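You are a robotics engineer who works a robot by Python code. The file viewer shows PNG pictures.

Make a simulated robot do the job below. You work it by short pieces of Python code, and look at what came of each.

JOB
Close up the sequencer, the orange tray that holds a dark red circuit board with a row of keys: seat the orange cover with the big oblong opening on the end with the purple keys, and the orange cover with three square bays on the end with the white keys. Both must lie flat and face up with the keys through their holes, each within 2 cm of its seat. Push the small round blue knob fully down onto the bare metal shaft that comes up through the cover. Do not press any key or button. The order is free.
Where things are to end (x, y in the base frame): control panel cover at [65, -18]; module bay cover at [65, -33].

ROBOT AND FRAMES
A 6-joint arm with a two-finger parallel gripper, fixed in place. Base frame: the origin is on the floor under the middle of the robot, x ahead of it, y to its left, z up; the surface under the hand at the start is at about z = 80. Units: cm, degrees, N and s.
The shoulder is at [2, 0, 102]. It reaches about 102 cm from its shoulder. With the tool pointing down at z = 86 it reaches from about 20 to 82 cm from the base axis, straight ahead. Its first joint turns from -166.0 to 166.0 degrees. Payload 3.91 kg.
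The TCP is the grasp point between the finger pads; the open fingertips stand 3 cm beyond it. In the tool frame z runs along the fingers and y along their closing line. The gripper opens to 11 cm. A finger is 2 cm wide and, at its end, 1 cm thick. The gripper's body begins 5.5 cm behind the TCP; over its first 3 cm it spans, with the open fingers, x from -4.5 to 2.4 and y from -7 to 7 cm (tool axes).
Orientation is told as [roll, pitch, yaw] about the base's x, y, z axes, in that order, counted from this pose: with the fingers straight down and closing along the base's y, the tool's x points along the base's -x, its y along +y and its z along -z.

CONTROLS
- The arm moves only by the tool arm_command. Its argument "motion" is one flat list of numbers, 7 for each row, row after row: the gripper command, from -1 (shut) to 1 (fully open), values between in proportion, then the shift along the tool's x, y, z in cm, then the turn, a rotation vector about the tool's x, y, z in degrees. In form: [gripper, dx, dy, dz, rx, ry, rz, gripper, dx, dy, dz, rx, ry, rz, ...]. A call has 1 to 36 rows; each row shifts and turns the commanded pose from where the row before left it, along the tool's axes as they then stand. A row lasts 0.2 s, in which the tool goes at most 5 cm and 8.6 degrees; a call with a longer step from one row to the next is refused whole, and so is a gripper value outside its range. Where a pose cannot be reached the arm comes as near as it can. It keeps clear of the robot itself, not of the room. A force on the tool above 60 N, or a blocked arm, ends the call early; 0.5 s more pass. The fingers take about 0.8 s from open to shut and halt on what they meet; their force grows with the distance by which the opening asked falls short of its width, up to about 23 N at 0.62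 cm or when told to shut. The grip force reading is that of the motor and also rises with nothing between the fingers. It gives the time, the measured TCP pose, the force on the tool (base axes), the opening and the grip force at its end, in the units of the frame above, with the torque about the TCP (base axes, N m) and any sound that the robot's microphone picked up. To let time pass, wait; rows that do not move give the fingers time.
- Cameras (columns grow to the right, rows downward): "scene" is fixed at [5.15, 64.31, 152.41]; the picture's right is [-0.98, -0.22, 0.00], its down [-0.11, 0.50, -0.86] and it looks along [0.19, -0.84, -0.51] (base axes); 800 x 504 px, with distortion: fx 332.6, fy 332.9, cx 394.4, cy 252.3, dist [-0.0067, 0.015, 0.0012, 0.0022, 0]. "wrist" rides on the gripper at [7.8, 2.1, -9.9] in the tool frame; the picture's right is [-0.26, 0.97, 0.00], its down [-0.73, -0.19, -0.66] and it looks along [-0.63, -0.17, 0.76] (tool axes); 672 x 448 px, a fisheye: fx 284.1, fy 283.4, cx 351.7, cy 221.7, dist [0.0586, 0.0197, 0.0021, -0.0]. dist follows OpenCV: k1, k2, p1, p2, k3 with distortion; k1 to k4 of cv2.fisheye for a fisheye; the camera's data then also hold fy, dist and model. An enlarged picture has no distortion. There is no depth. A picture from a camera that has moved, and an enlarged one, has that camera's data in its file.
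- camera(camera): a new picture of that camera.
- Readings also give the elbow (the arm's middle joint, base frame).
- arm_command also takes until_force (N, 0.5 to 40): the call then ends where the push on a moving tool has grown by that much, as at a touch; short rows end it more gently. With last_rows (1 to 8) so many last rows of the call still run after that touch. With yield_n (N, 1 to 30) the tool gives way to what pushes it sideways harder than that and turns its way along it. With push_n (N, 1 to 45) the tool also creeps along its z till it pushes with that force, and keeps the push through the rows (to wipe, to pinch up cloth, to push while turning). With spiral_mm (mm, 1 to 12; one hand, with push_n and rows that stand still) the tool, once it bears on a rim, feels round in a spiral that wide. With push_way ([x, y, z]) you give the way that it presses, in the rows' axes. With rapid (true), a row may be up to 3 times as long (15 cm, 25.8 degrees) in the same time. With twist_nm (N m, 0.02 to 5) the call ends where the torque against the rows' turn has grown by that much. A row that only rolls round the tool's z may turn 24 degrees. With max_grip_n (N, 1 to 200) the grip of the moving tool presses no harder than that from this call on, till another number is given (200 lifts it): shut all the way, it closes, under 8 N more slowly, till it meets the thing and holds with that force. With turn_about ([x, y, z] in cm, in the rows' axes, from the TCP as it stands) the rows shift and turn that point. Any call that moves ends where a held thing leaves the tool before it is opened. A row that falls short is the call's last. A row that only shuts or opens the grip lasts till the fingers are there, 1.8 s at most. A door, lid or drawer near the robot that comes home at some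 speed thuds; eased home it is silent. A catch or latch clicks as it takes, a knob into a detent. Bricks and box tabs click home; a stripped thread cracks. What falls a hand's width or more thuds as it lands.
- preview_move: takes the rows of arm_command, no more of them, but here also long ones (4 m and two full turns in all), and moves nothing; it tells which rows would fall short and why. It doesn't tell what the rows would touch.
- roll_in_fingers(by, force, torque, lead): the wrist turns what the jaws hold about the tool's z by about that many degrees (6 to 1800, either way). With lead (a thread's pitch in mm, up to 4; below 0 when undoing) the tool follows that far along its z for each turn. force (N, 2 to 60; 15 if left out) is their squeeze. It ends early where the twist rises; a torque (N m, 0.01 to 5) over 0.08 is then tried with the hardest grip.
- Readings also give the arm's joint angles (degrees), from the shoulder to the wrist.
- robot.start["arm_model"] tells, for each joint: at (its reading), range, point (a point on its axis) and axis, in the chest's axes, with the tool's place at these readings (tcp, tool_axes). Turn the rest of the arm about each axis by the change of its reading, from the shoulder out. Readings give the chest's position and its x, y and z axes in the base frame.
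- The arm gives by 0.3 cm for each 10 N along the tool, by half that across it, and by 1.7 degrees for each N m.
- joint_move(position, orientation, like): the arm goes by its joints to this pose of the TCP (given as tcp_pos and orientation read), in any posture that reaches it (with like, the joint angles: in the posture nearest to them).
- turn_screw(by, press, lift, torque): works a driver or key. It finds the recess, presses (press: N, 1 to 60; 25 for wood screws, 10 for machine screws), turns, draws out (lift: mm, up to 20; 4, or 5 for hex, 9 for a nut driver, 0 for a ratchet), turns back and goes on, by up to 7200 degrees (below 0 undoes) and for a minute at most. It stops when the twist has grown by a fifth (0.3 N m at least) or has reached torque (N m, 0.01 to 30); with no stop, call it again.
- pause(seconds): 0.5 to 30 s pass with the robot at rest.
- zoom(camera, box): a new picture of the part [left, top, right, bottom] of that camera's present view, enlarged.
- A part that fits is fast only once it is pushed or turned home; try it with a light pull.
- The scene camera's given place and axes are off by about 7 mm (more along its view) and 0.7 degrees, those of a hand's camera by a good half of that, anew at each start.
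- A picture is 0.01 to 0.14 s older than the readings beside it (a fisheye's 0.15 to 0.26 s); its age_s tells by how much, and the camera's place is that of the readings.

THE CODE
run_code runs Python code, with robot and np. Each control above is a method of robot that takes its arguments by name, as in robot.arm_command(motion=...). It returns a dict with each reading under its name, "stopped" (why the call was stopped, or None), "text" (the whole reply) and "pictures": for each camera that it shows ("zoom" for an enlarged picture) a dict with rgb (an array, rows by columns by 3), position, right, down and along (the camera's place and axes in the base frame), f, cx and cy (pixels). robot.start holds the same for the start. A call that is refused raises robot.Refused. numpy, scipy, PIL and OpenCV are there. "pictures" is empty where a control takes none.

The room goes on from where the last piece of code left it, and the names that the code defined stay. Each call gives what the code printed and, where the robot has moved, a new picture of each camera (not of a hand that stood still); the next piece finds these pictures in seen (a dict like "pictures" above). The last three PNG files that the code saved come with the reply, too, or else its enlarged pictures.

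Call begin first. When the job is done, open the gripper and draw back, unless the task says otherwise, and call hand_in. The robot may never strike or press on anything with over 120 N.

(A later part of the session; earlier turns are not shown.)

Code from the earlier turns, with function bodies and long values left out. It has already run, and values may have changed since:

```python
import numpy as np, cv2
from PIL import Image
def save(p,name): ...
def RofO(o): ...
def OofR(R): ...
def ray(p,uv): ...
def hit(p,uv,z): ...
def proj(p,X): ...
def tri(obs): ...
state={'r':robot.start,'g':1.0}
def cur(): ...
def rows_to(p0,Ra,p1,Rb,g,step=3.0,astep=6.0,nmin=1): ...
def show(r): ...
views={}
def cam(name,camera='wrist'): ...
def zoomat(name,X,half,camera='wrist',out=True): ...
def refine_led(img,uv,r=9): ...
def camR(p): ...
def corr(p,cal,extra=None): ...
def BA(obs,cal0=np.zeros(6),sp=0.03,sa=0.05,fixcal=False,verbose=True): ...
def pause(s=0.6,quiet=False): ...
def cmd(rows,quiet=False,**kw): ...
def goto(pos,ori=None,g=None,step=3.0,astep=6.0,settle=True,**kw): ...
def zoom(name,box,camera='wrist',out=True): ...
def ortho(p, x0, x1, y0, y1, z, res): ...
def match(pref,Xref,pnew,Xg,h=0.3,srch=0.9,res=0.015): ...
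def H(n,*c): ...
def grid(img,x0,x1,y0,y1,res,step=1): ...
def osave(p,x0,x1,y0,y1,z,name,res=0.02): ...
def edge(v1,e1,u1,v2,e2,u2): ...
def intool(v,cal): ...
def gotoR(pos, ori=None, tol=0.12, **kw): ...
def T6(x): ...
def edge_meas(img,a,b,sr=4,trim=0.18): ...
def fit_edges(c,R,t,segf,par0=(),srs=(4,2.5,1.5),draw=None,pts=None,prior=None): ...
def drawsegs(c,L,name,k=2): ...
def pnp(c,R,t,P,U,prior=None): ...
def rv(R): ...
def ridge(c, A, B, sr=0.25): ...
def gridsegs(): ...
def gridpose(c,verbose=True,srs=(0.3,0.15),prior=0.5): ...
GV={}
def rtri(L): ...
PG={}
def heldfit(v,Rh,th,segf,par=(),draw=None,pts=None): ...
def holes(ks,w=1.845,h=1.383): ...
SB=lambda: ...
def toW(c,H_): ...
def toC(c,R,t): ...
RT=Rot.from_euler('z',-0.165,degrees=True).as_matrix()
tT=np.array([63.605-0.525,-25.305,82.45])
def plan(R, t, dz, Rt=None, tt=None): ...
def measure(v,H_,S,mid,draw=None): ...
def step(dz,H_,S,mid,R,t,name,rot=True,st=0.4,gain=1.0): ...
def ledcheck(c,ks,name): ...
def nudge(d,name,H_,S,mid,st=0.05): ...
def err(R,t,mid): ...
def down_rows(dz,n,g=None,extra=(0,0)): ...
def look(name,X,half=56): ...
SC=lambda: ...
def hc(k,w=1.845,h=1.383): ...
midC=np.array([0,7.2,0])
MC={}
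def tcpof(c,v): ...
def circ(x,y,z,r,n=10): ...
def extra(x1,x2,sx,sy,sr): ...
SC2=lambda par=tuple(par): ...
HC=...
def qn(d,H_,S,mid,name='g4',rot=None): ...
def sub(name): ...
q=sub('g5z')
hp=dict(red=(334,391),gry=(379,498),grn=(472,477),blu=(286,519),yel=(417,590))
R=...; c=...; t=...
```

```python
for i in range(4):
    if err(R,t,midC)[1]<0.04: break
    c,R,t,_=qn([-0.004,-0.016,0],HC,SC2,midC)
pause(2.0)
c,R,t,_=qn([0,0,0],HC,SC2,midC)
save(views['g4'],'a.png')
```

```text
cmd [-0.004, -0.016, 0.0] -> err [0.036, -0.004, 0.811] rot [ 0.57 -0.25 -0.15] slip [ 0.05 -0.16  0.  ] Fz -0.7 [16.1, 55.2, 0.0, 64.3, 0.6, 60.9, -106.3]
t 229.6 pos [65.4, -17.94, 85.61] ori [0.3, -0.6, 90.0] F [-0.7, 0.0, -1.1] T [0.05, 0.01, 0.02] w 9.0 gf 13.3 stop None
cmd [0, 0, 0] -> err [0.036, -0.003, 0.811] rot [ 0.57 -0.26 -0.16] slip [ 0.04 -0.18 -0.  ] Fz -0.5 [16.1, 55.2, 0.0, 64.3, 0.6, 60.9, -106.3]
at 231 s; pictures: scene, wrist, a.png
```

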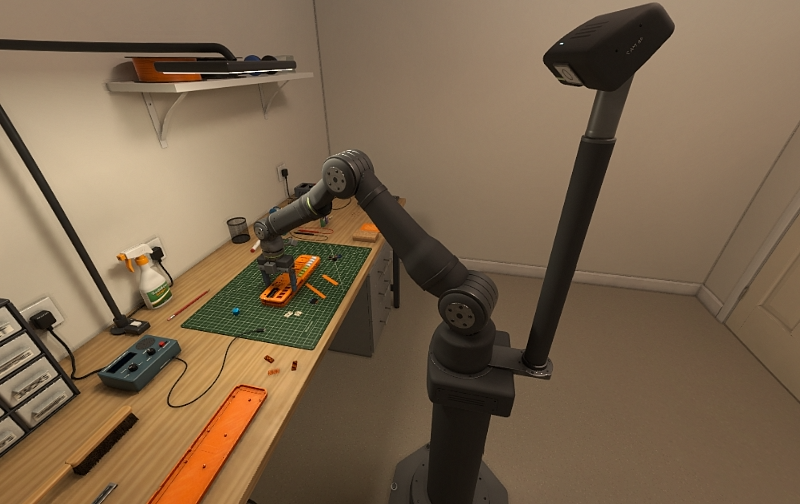

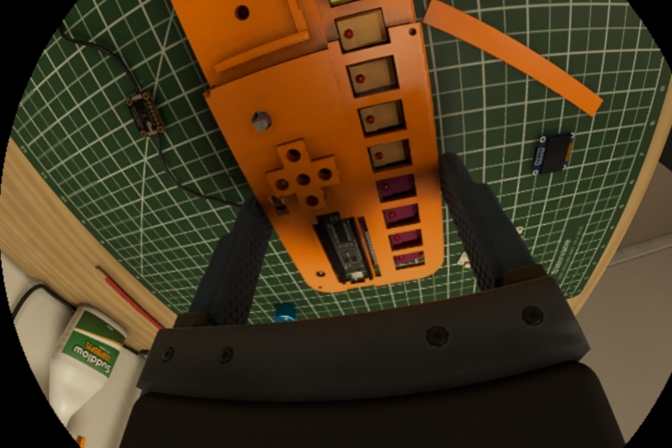

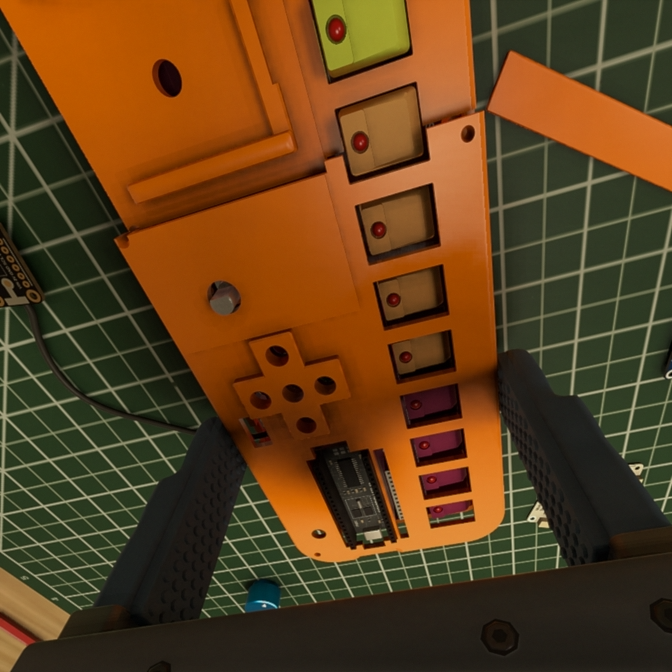

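```python
for i in range(3):
    e0=err(R,t,midC)
    c,R,t,H2=qn([-0.003,0,-0.11],HC,SC2,midC)
    e=err(R,t,midC)
    if abs(e[0]-0.03)>0.04 or abs(e[1])>0.04 or e0[2]-e[2]<0.03 or abs(rv(HC[0].T@H2[0])[0])>0.2 or state['r']['ft_force'][2]>1.3: print('halt'); break
zoom('g7z',[200,0,440,240])
zoom('g8z',[230,80,370,220])
```

```text
cmd [-0.003, 0.0, -0.11] -> err [0.039, -0.005, 0.719] rot [ 0.38 -0.31 -0.17] slip [-0.08 -0.18 -0.01] Fz 1.3 [16.1, 55.3, 0.0, 64.3, 0.5, 60.8, -106.3]
cmd [-0.003, 0.0, -0.11] -> err [-0.005, -0.038, 0.615] rot [-0.42 -0.25 -0.13] slip [-0.8  -0.03  0.01] Fz 1.4 [16.1, 55.3, 0.0, 64.5, 0.5, 60.5, -106.3]
halt
at 233 s; pictures: scene, wrist, g7z.png, g8z.png
```

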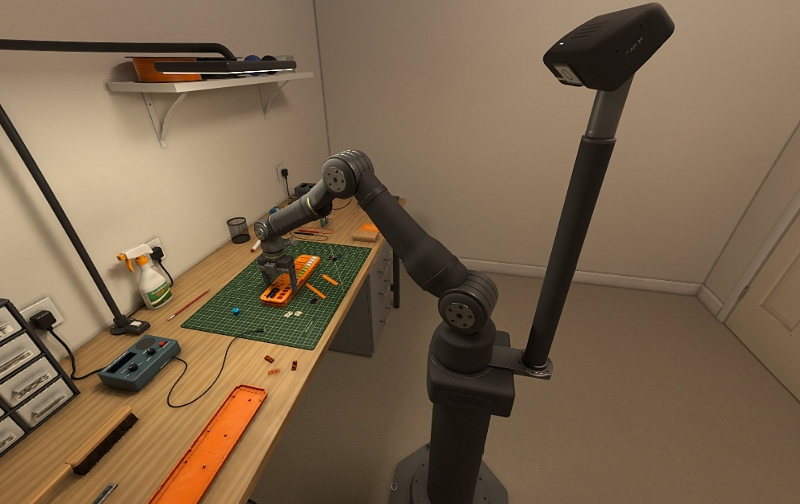

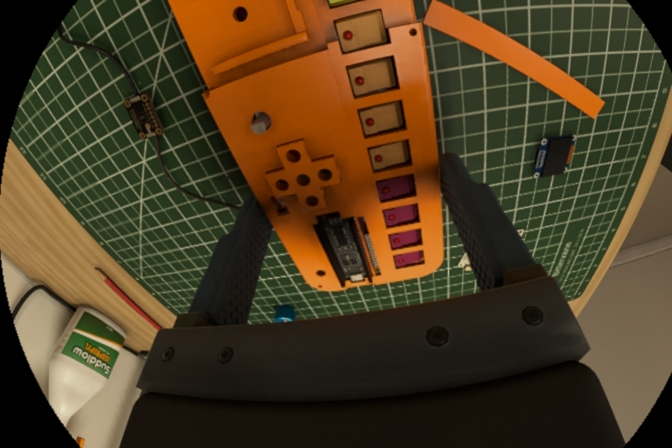

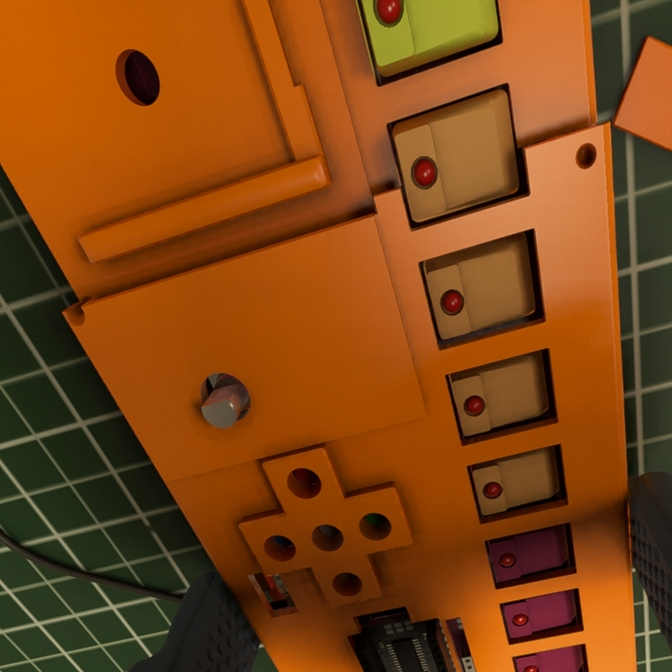

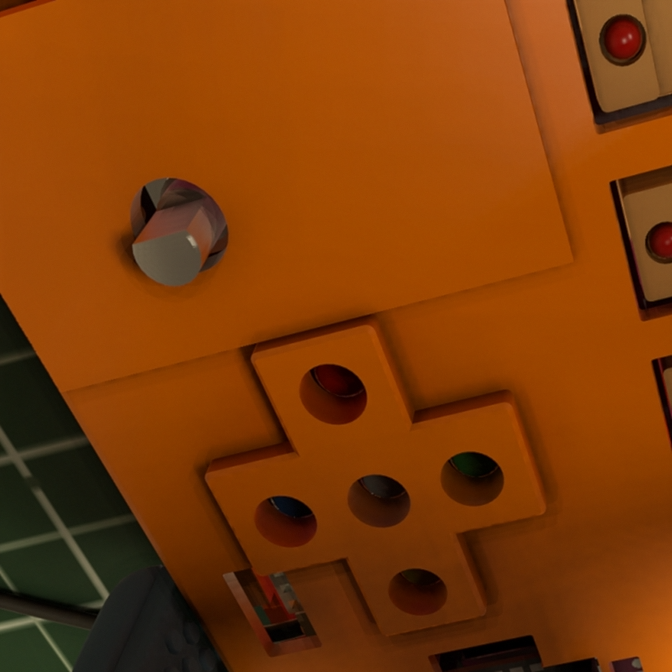

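```python
zoom('j1',[370,0,450,80])
zoom('j2',[180,50,260,130])
p=zoomat('s5',[61.5,-25,82],14,camera='scene')
```

```text
at 233 s; pictures: j1.png, j2.png, s5.png
```

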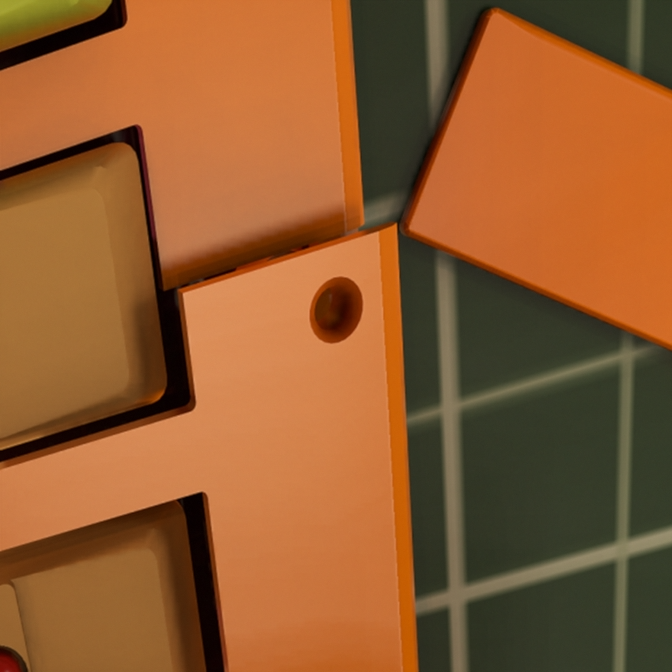

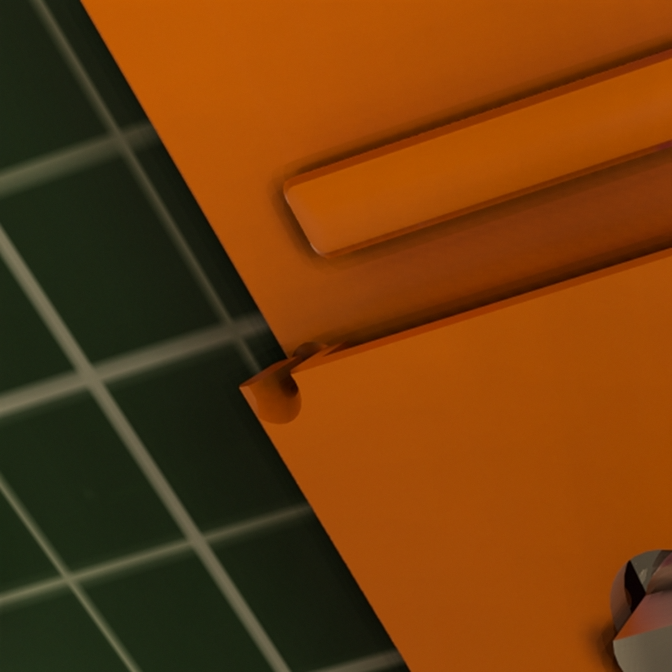

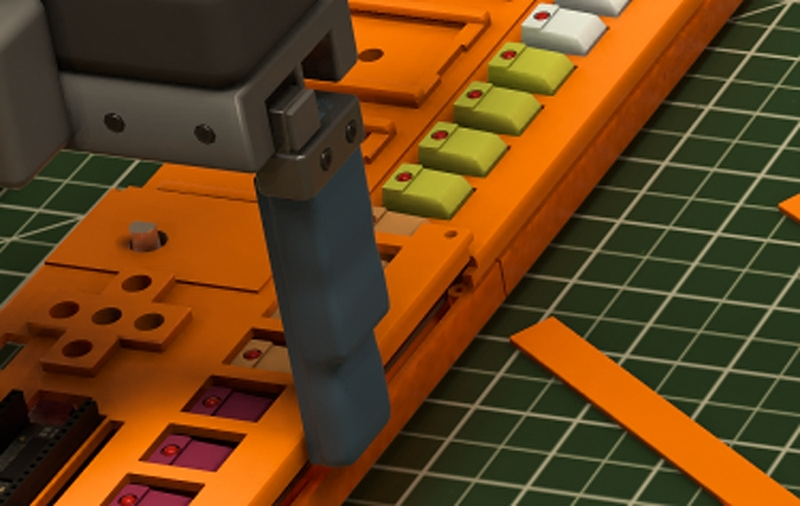

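```python
c,R,t,H2=qn([0,0,0.45],HC,SC2,midC)
HC=H2
zoom('j1',[370,0,450,80],out=False)
zoom('j3',[180,0,440,150])
# pose of the seated bay cover from the earlier wide view and from now
q=sub('j3')
ims=[grid(ortho(q,60.5,70.5,-26.3,-23.8,z,0.01),60.5,70.5,-26.3,-23.8,0.01,0.5) for z in (82.42,t[2])]
q2=GV['sh3w']; ims.append(grid(ortho(q2,60.5,70.5,-26.3,-23.8,82.42,0.01),60.5,70.5,-26.3,-23.8,0.01,0.5))
q2=GV['sh1w']; ims.append(grid(ortho(q2,60.5,70.5,-26.3,-23.8,82.42,0.01),60.5,70.5,-26.3,-23.8,0.01,0.5))
Image.fromarray(np.hstack([np.array(i) for i in ims])).save('a.png')
```

```text
cmd [0.0, 0.0, 0.45] -> err [-0.008, -0.047, 0.899] rot [-0.19 -0.35 -0.18] slip [-0.72 -0.27 -0.02] Fz -0.4 [16.1, 55.1, 0.0, 64.3, 0.6, 61.0, -106.4]
at 236 s; pictures: scene, wrist, j3.png, a.png
```

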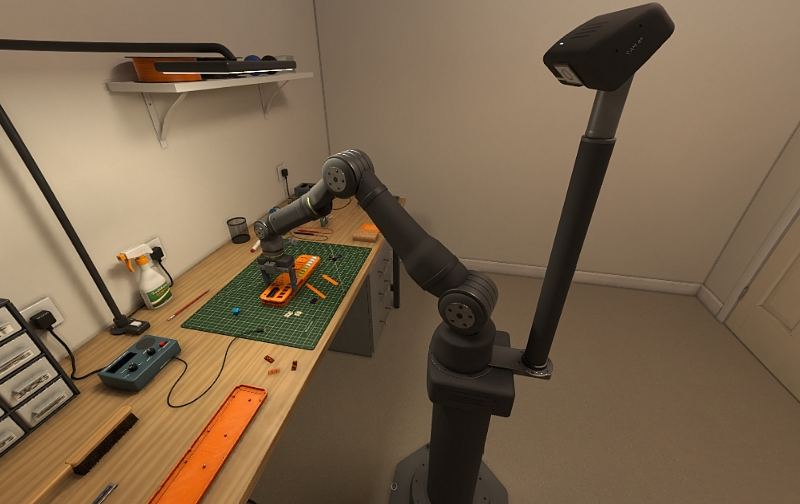

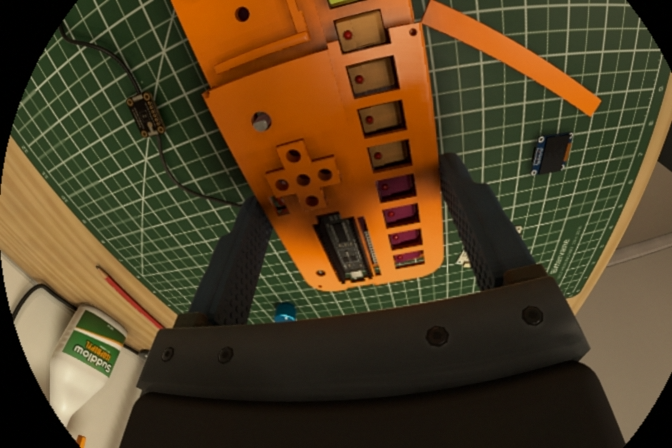

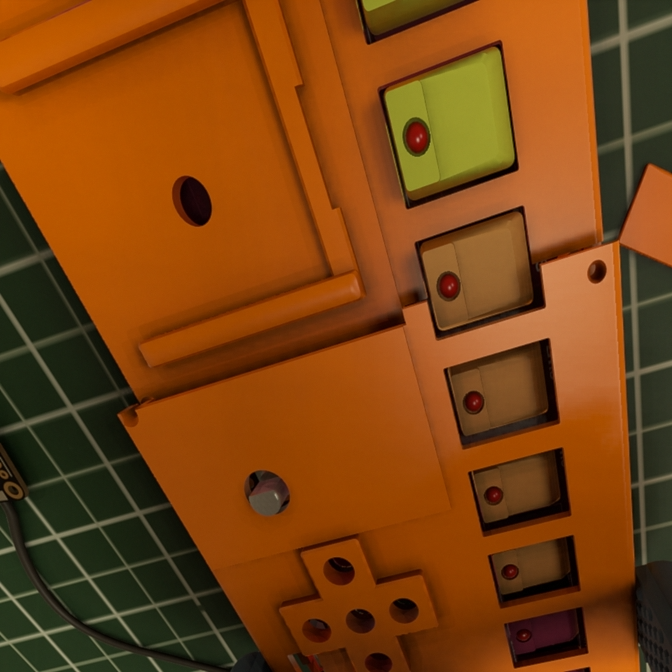

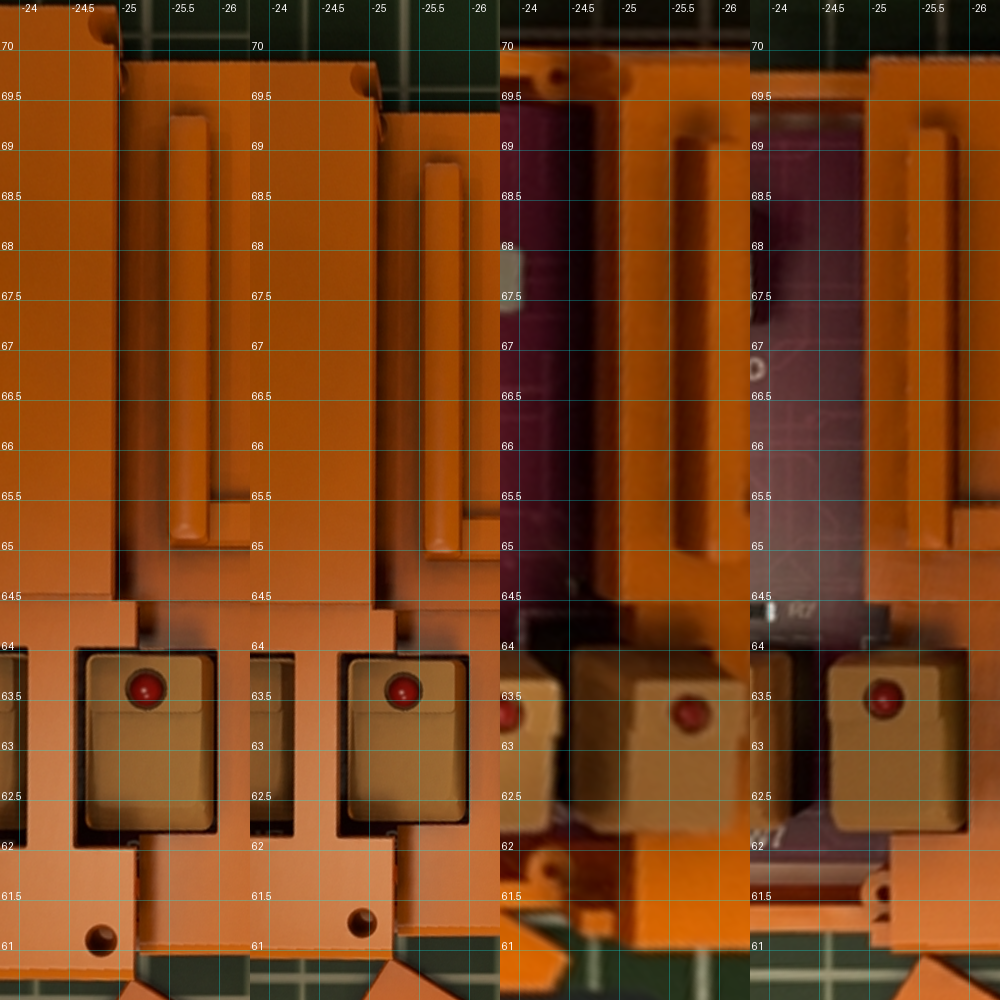

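```python
aim=np.array([0.028,0.035,0])
c,R,t,_=qn([0.02,0.04,0.11],HC,SC2,midC)
for i in range(6):
    e=err(R,t,midC)-aim
    if max(abs(e[0]),abs(e[1]))<0.022: break
    d=np.where(abs(e[:2])>0.02,-0.03*np.sign(e[:2]),0)
    c,R,t,_=qn([d[0],d[1],0],HC,SC2,midC)
save(views['g4'],'a.png')
```

```text
cmd [0.02, 0.04, 0.11] -> err [0.087, -0.021, 1.082] rot [-0.22 -0.14 -0.14] slip [-0.03  0.21  0.03] Fz -0.2 [16.1, 55.1, 0.0, 64.1, 0.6, 61.3, -106.3]
cmd [-0.03, 0.03, 0.0] -> err [0.066, 0.073, 1.075] rot [-0.23 -0.15 -0.15] slip [-0.04  0.2   0.03] Fz 0.3 [16.0, 55.0, 0.0, 64.2, 0.6, 61.2, -106.3]
cmd [-0.03, -0.03, 0.0] -> err [0.027, 0.02, 1.045] rot [-0.22 -0.16 -0.15] slip [-0.03  0.18  0.02] Fz 0.1 [16.1, 55.0, 0.0, 64.3, 0.6, 61.1, -106.3]
at 240 s; pictures: scene, wrist, a.png
```

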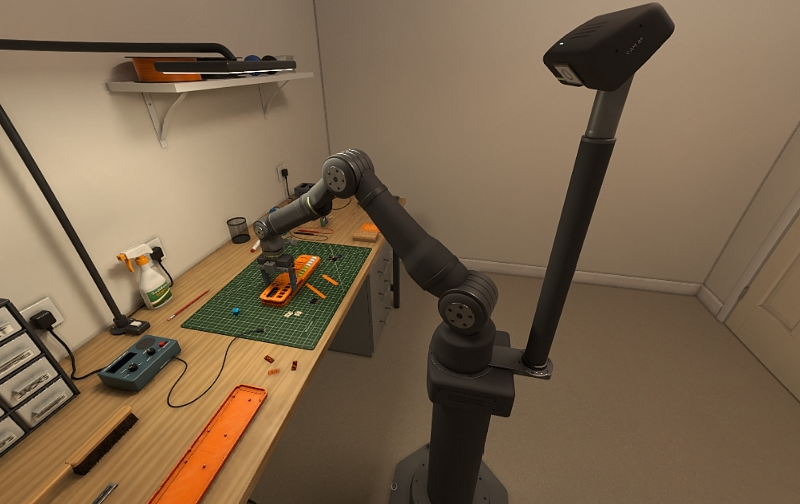

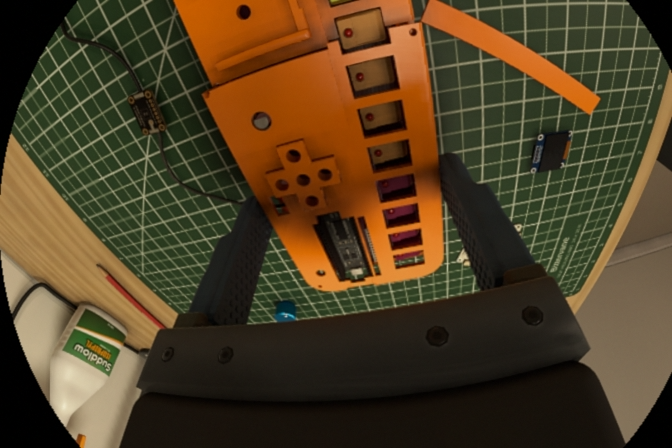

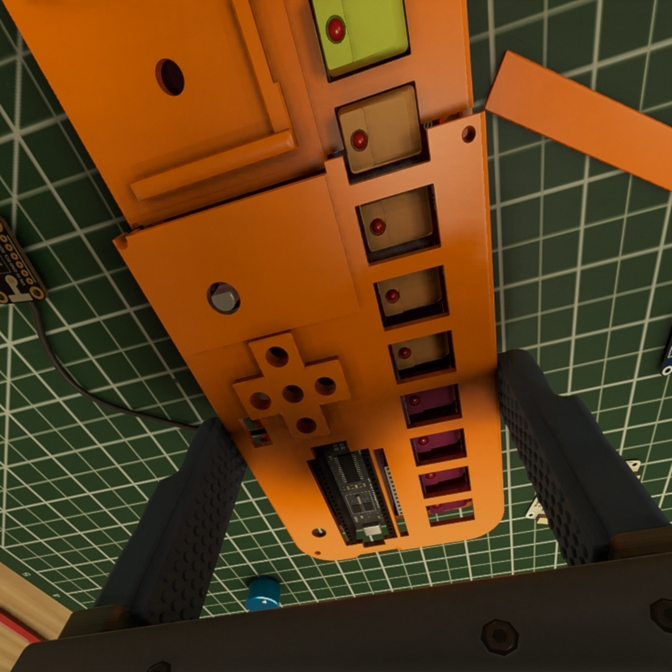

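```python
def heights(R,t):
    f=lambda P:np.round((t+R@np.array(P))-(tT+RT@np.array(P)),3).tolist()
    print('  farcorner',f([6.8,0.3,0]),'red',f([4.03,4.12,0]),'key7',f([0,1.8,0]),'key1',f([0,12.6,0]))
c,R,t,_=qn([0,0.0,0.05],HC,SC2,midC,rot=[1.1,0,0.2]); heights(R,t)
save(views['g4'],'a.png')
```

```text
cmd [0.0, 0.0, 0.05] -> err [-0.044, 0.007, 1.284] rot [0.73 0.12 0.35] slip [-0.06  0.24  0.02] Fz 0.3 [16.4, 55.0, 0.0, 63.9, 1.6, 62.0, -107.6]
  farcorner [-0.0, 0.047, 1.181] red [-0.024, 0.031, 1.236] key7 [-0.01, 0.007, 1.216] key1 [-0.079, 0.008, 1.352]
at 242 s; pictures: scene, wrist, a.png
```

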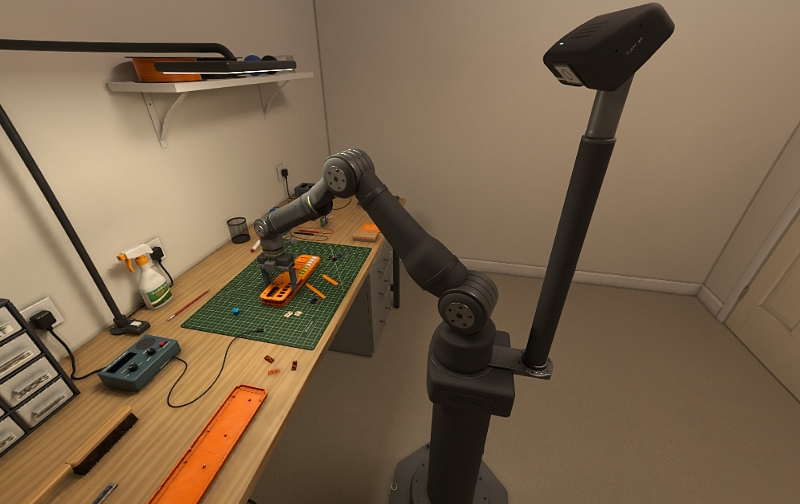

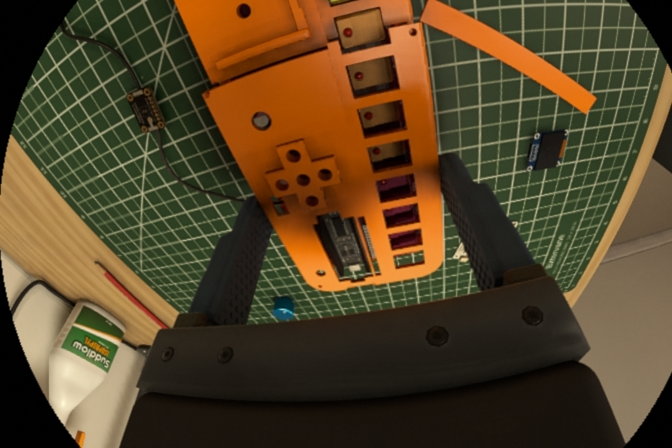

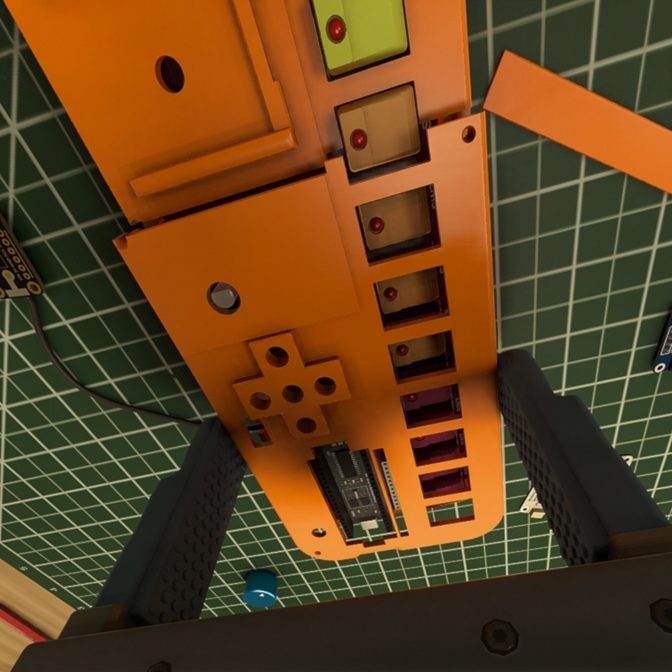

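```python
c,R,t,_=qn([0.03,0.02,-0.11],HC,SC2,midC,rot=[0.2,0,-0.08]); heights(R,t)
c,R,t,_=qn([0.015,0.015,-0.11],HC,SC2,midC); heights(R,t)
save(views['g4'],'a.png')
```

```text
cmd [0.03, 0.02, -0.11] -> err [0.001, 0.01, 1.092] rot [0.77 0.06 0.33] slip [-0.02  0.18  0.01] Fz -0.4 [16.4, 55.2, 0.0, 63.9, 1.6, 61.9, -107.6]
  farcorner [0.043, 0.047, 0.992] red [0.02, 0.032, 1.046] key7 [0.033, 0.009, 1.02] key1 [-0.032, 0.011, 1.164]
cmd [0.015, 0.015, -0.11] -> err [-0.002, 0.008, 0.98] rot [ 0.78 -0.04  0.33] slip [-0.01  0.08  0.01] Fz 0.1 [16.4, 55.3, 0.0, 63.9, 1.6, 61.8, -107.6]
  farcorner [0.041, 0.045, 0.89] red [0.017, 0.03, 0.94] key7 [0.031, 0.007, 0.907] key1 [-0.034, 0.008, 1.053]
at 245 s; pictures: scene, wrist, a.png
```

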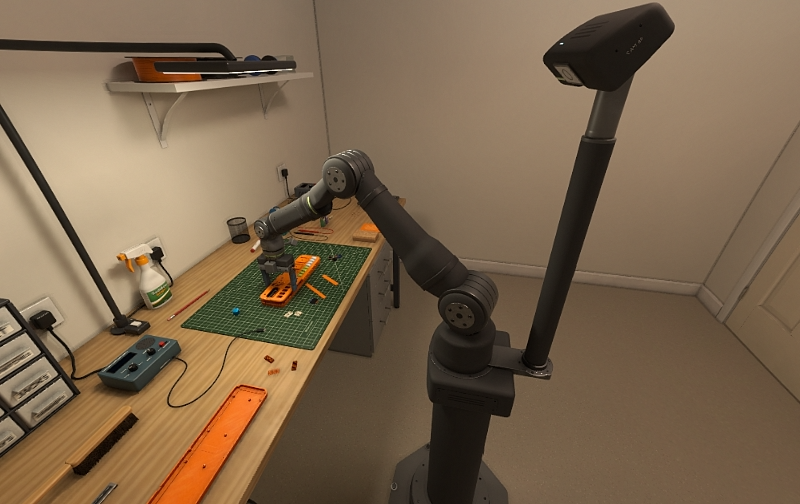

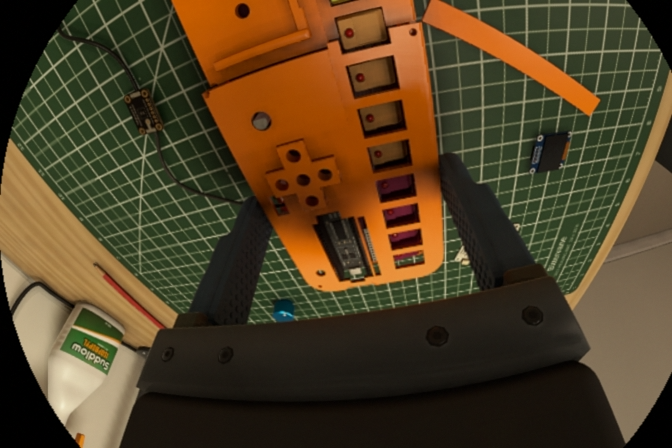

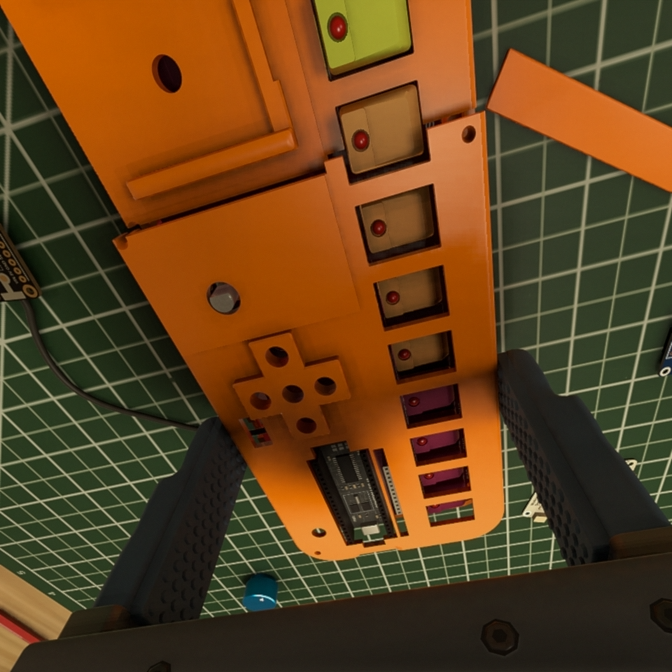

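```python
HC=_
def descend(n):
    global c,R,t
    for i in range(n):
        e0=err(R,t,midC)
        c,R,t,H2=qn([0,0,-0.11],HC,SC2,midC); heights(R,t)
        e=err(R,t,midC)
        if abs(e[0]-0.005)>0.035 or abs(e[1]-0.01)>0.035 or e0[2]-e[2]<0.03 or abs(rv(HC[0].T@H2[0])[0])>0.1 or state['r']['ft_force'][2]>0.9: print('halt'); break
descend(3)
zoom('g7z',[200,0,440,240])
zoom('g8z',[230,80,370,220])
```

```text
cmd [0.0, 0.0, -0.11] -> err [-0.023, 0.094, 0.875] rot [ 0.7  -0.02  0.34] slip [-0.07  0.    0.01] Fz 0.4 [16.3, 55.3, 0.0, 64.0, 1.6, 61.6, -107.5]
  farcorner [0.019, 0.133, 0.792] red [-0.004, 0.117, 0.838] key7 [0.01, 0.095, 0.808] key1 [-0.056, 0.094, 0.941]
halt
at 247 s; pictures: scene, wrist, g7z.png, g8z.png
```

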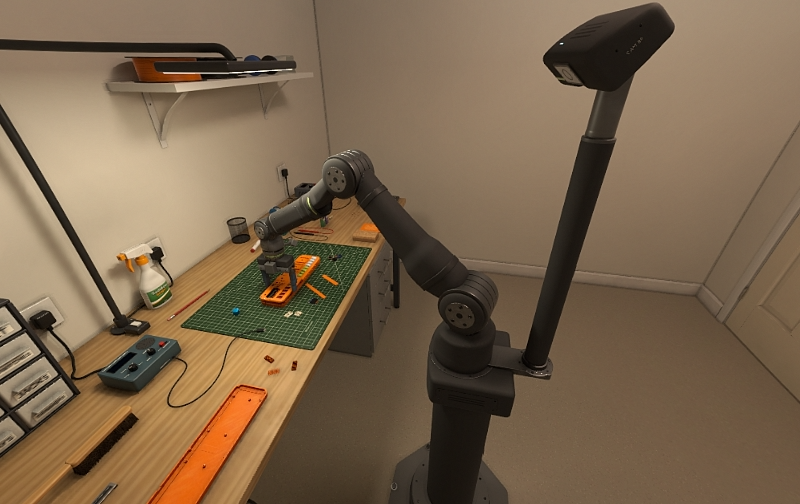

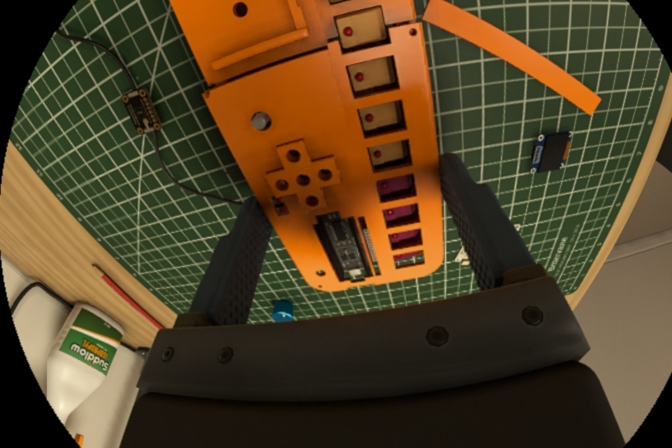

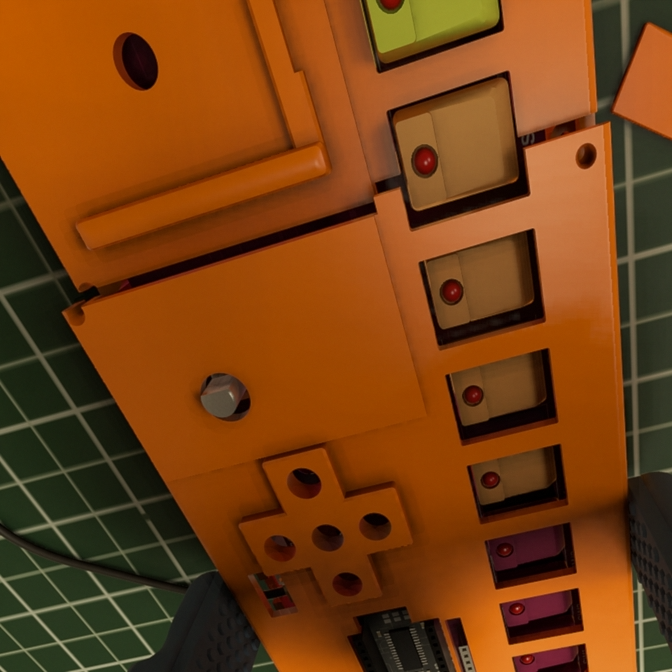

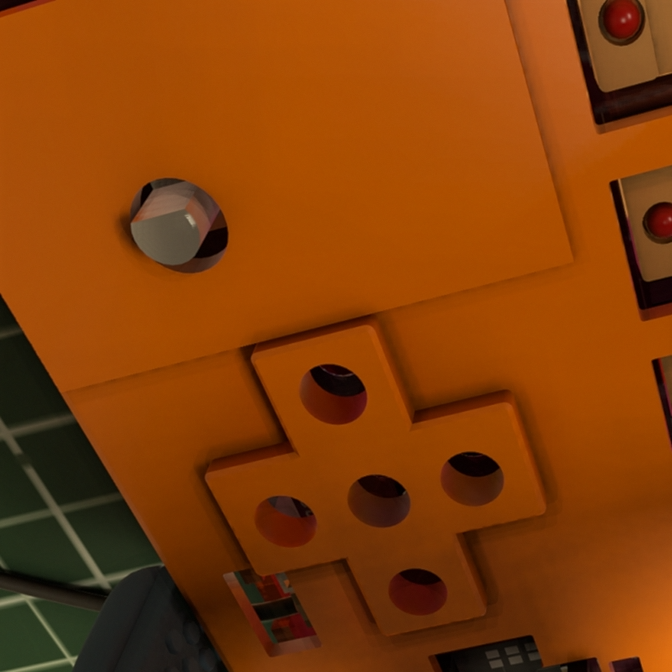

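```python
c,R,t,_=qn([0,0,-0.11],HC,SC2,midC); heights(R,t)
for i in range(6):
    if err(R,t,midC)[1]<0.04: break
    c,R,t,_=qn([0,-0.025,0],HC,SC2,midC); heights(R,t)
zoom('g7z',[200,0,440,240])
```

```text
cmd [0.0, 0.0, -0.11] -> err [-0.007, 0.002, 0.852] rot [ 0.78 -0.11  0.33] slip [ 0.   -0.07  0.  ] Fz -0.7 [16.4, 55.4, 0.0, 63.9, 1.6, 61.7, -107.6]
  farcorner [0.035, 0.04, 0.77] red [0.012, 0.025, 0.817] key7 [0.025, 0.002, 0.778] key1 [-0.039, 0.002, 0.925]
at 248 s; pictures: scene, wrist, g7z.png
```

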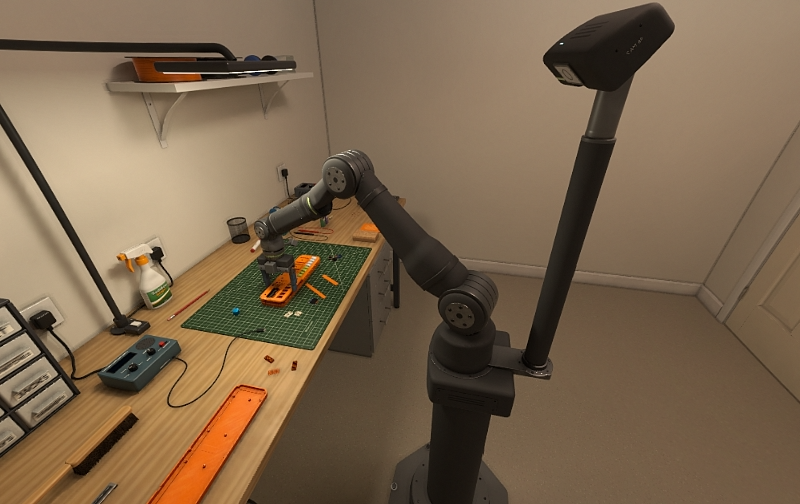

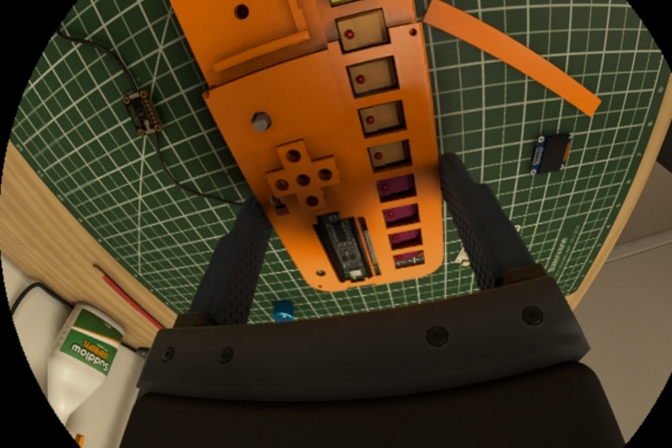

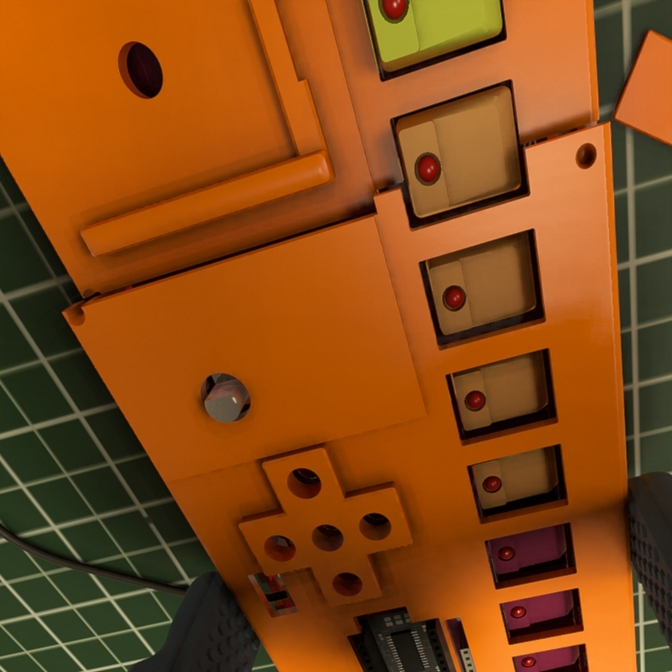

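```python
c,R,t,_=qn([0.005,-0.035,0],HC,SC2,midC); heights(R,t)
if abs(err(R,t,midC)[1]-0.01)<0.03: descend(2)
zoom('g7z',[200,0,440,240])
zoom('g8z',[230,80,370,220])
```

```text
cmd [0.005, -0.035, 0.0] -> err [-0.01, 0.002, 0.736] rot [ 0.76 -0.01  0.34] slip [-0.02  0.03  0.  ] Fz -0.4 [16.4, 55.5, 0.0, 63.9, 1.6, 61.6, -107.6]
  farcorner [0.033, 0.04, 0.645] red [0.009, 0.024, 0.696] key7 [0.023, 0.002, 0.665] key1 [-0.043, 0.002, 0.808]
cmd [0.0, 0.0, -0.11] -> err [-0.011, -0.0, 0.627] rot [0.73 0.09 0.34] slip [-0.05  0.13  0.01] Fz -0.7 [16.4, 55.6, 0.0, 64.0, 1.6, 61.5, -107.6]
  farcorner [0.031, 0.039, 0.527] red [0.008, 0.023, 0.58] key7 [0.022, -0.0, 0.558] key1 [-0.044, -0.0, 0.696]
cmd [0.0, 0.0, -0.11] -> err [-0.009, -0.002, 0.522] rot [0.7  0.08 0.33] slip [-0.08  0.12 -0.01] Fz -0.6 [16.4, 55.7, 0.0, 64.0, 1.6, 61.4, -107.6]
  farcorner [0.033, 0.035, 0.427] red [0.01, 0.02, 0.478] key7 [0.023, -0.002, 0.456] key1 [-0.041, -0.002, 0.588]
at 252 s; pictures: scene, wrist, g7z.png, g8z.png
```

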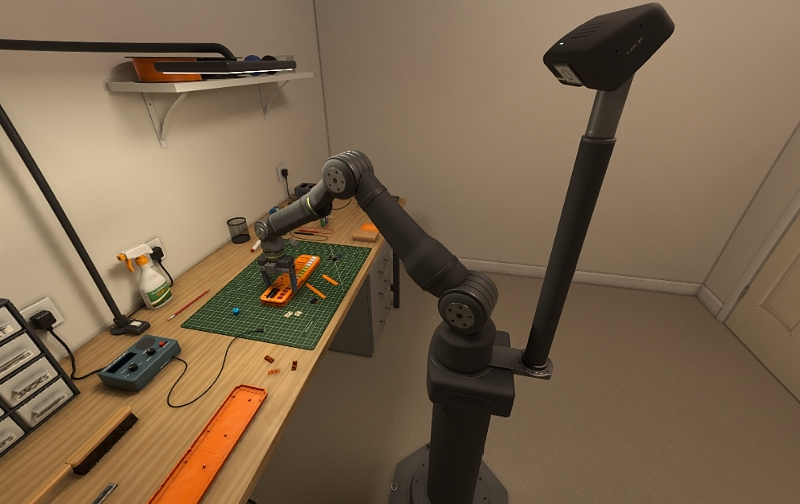

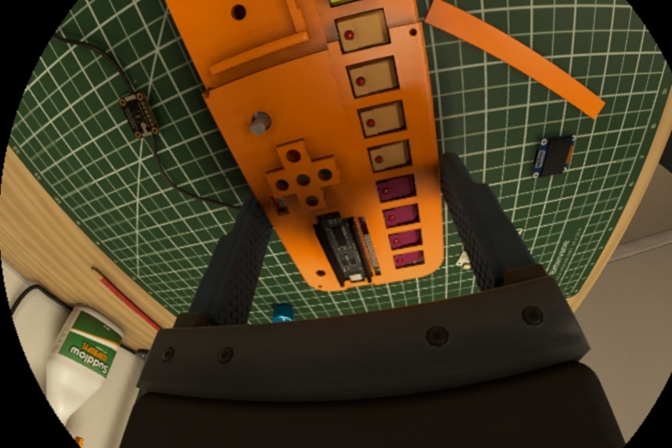

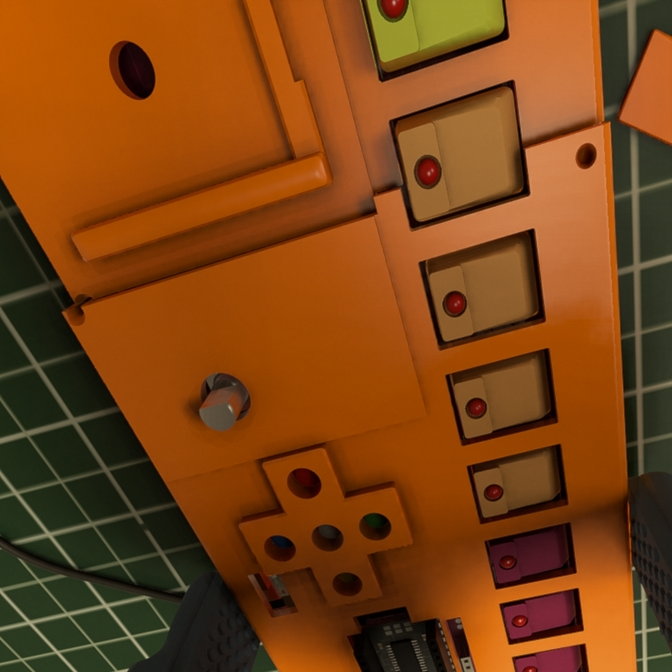

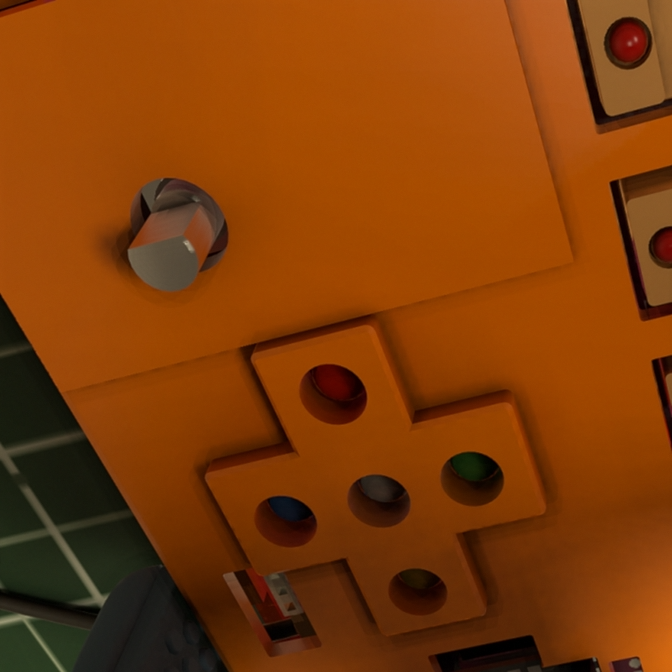

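```python
descend(3)
zoom('g7z',[200,0,440,240])
zoom('g8z',[230,80,370,220])
```

```text
cmd [0.0, 0.0, -0.11] -> err [-0.009, -0.002, 0.522] rot [0.7  0.08 0.33] slip [-0.08  0.12 -0.01] Fz -1.2 [16.4, 55.7, 0.0, 64.0, 1.6, 61.4, -107.6]
  farcorner [0.033, 0.035, 0.427] red [0.01, 0.02, 0.478] key7 [0.023, -0.002, 0.456] key1 [-0.041, -0.002, 0.588]
halt
at 253 s; pictures: scene, wrist, g7z.png, g8z.png
```

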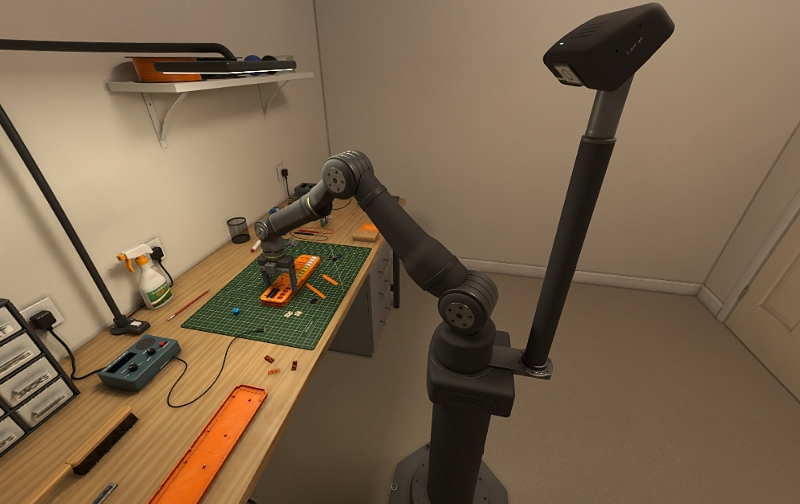

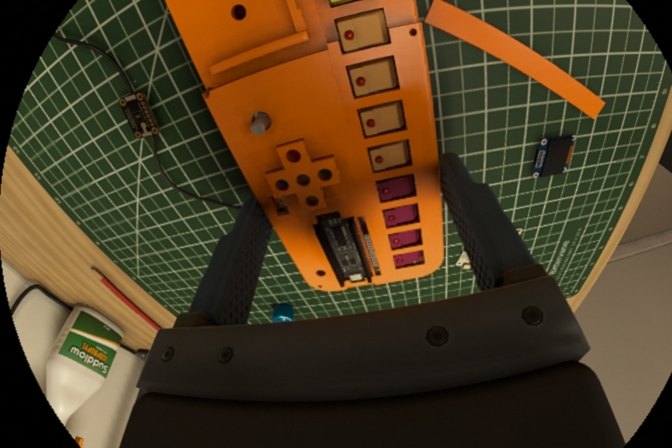

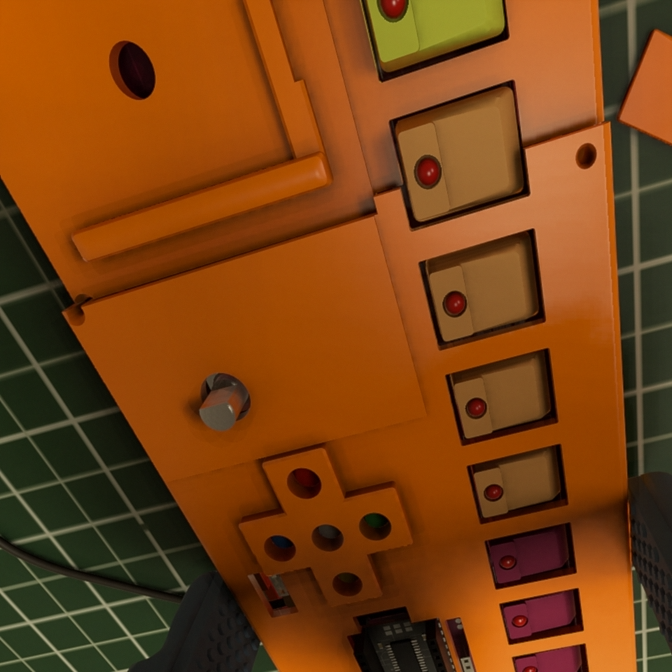

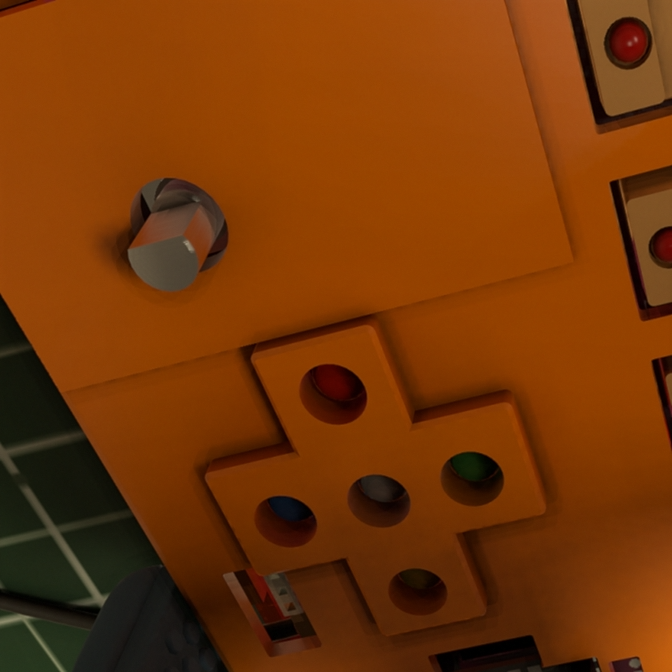

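```python
c,R,t,H2=qn([0,0,-0.05],HC,SC2,midC); heights(R,t)
if err(R,t,midC)[2]<0.47 and state['r']['ft_force'][2]<0.8: descend(2)
zoom('g7z',[200,0,440,240])
zoom('g8z',[230,80,370,220])
```

```text
cmd [0.0, 0.0, -0.05] -> err [-0.026, 0.088, 0.408] rot [0.67 0.19 0.31] slip [-0.1   0.22 -0.01] Fz -0.1 [16.3, 55.7, 0.0, 64.1, 1.6, 61.2, -107.5]
  farcorner [0.013, 0.124, 0.305] red [-0.008, 0.109, 0.359] key7 [0.004, 0.088, 0.345] key1 [-0.057, 0.089, 0.471]
cmd [0.0, 0.0, -0.11] -> err [-0.028, 0.088, 0.293] rot [0.78 0.03 0.29] slip [-0.01  0.06 -0.05] Fz 0.4 [16.3, 55.8, 0.0, 64.0, 1.6, 61.1, -107.5]
  farcorner [0.008, 0.121, 0.196] red [-0.012, 0.108, 0.249] key7 [0.0, 0.088, 0.22] key1 [-0.057, 0.088, 0.366]
halt
at 255 s; pictures: scene, wrist, g7z.png, g8z.png
```

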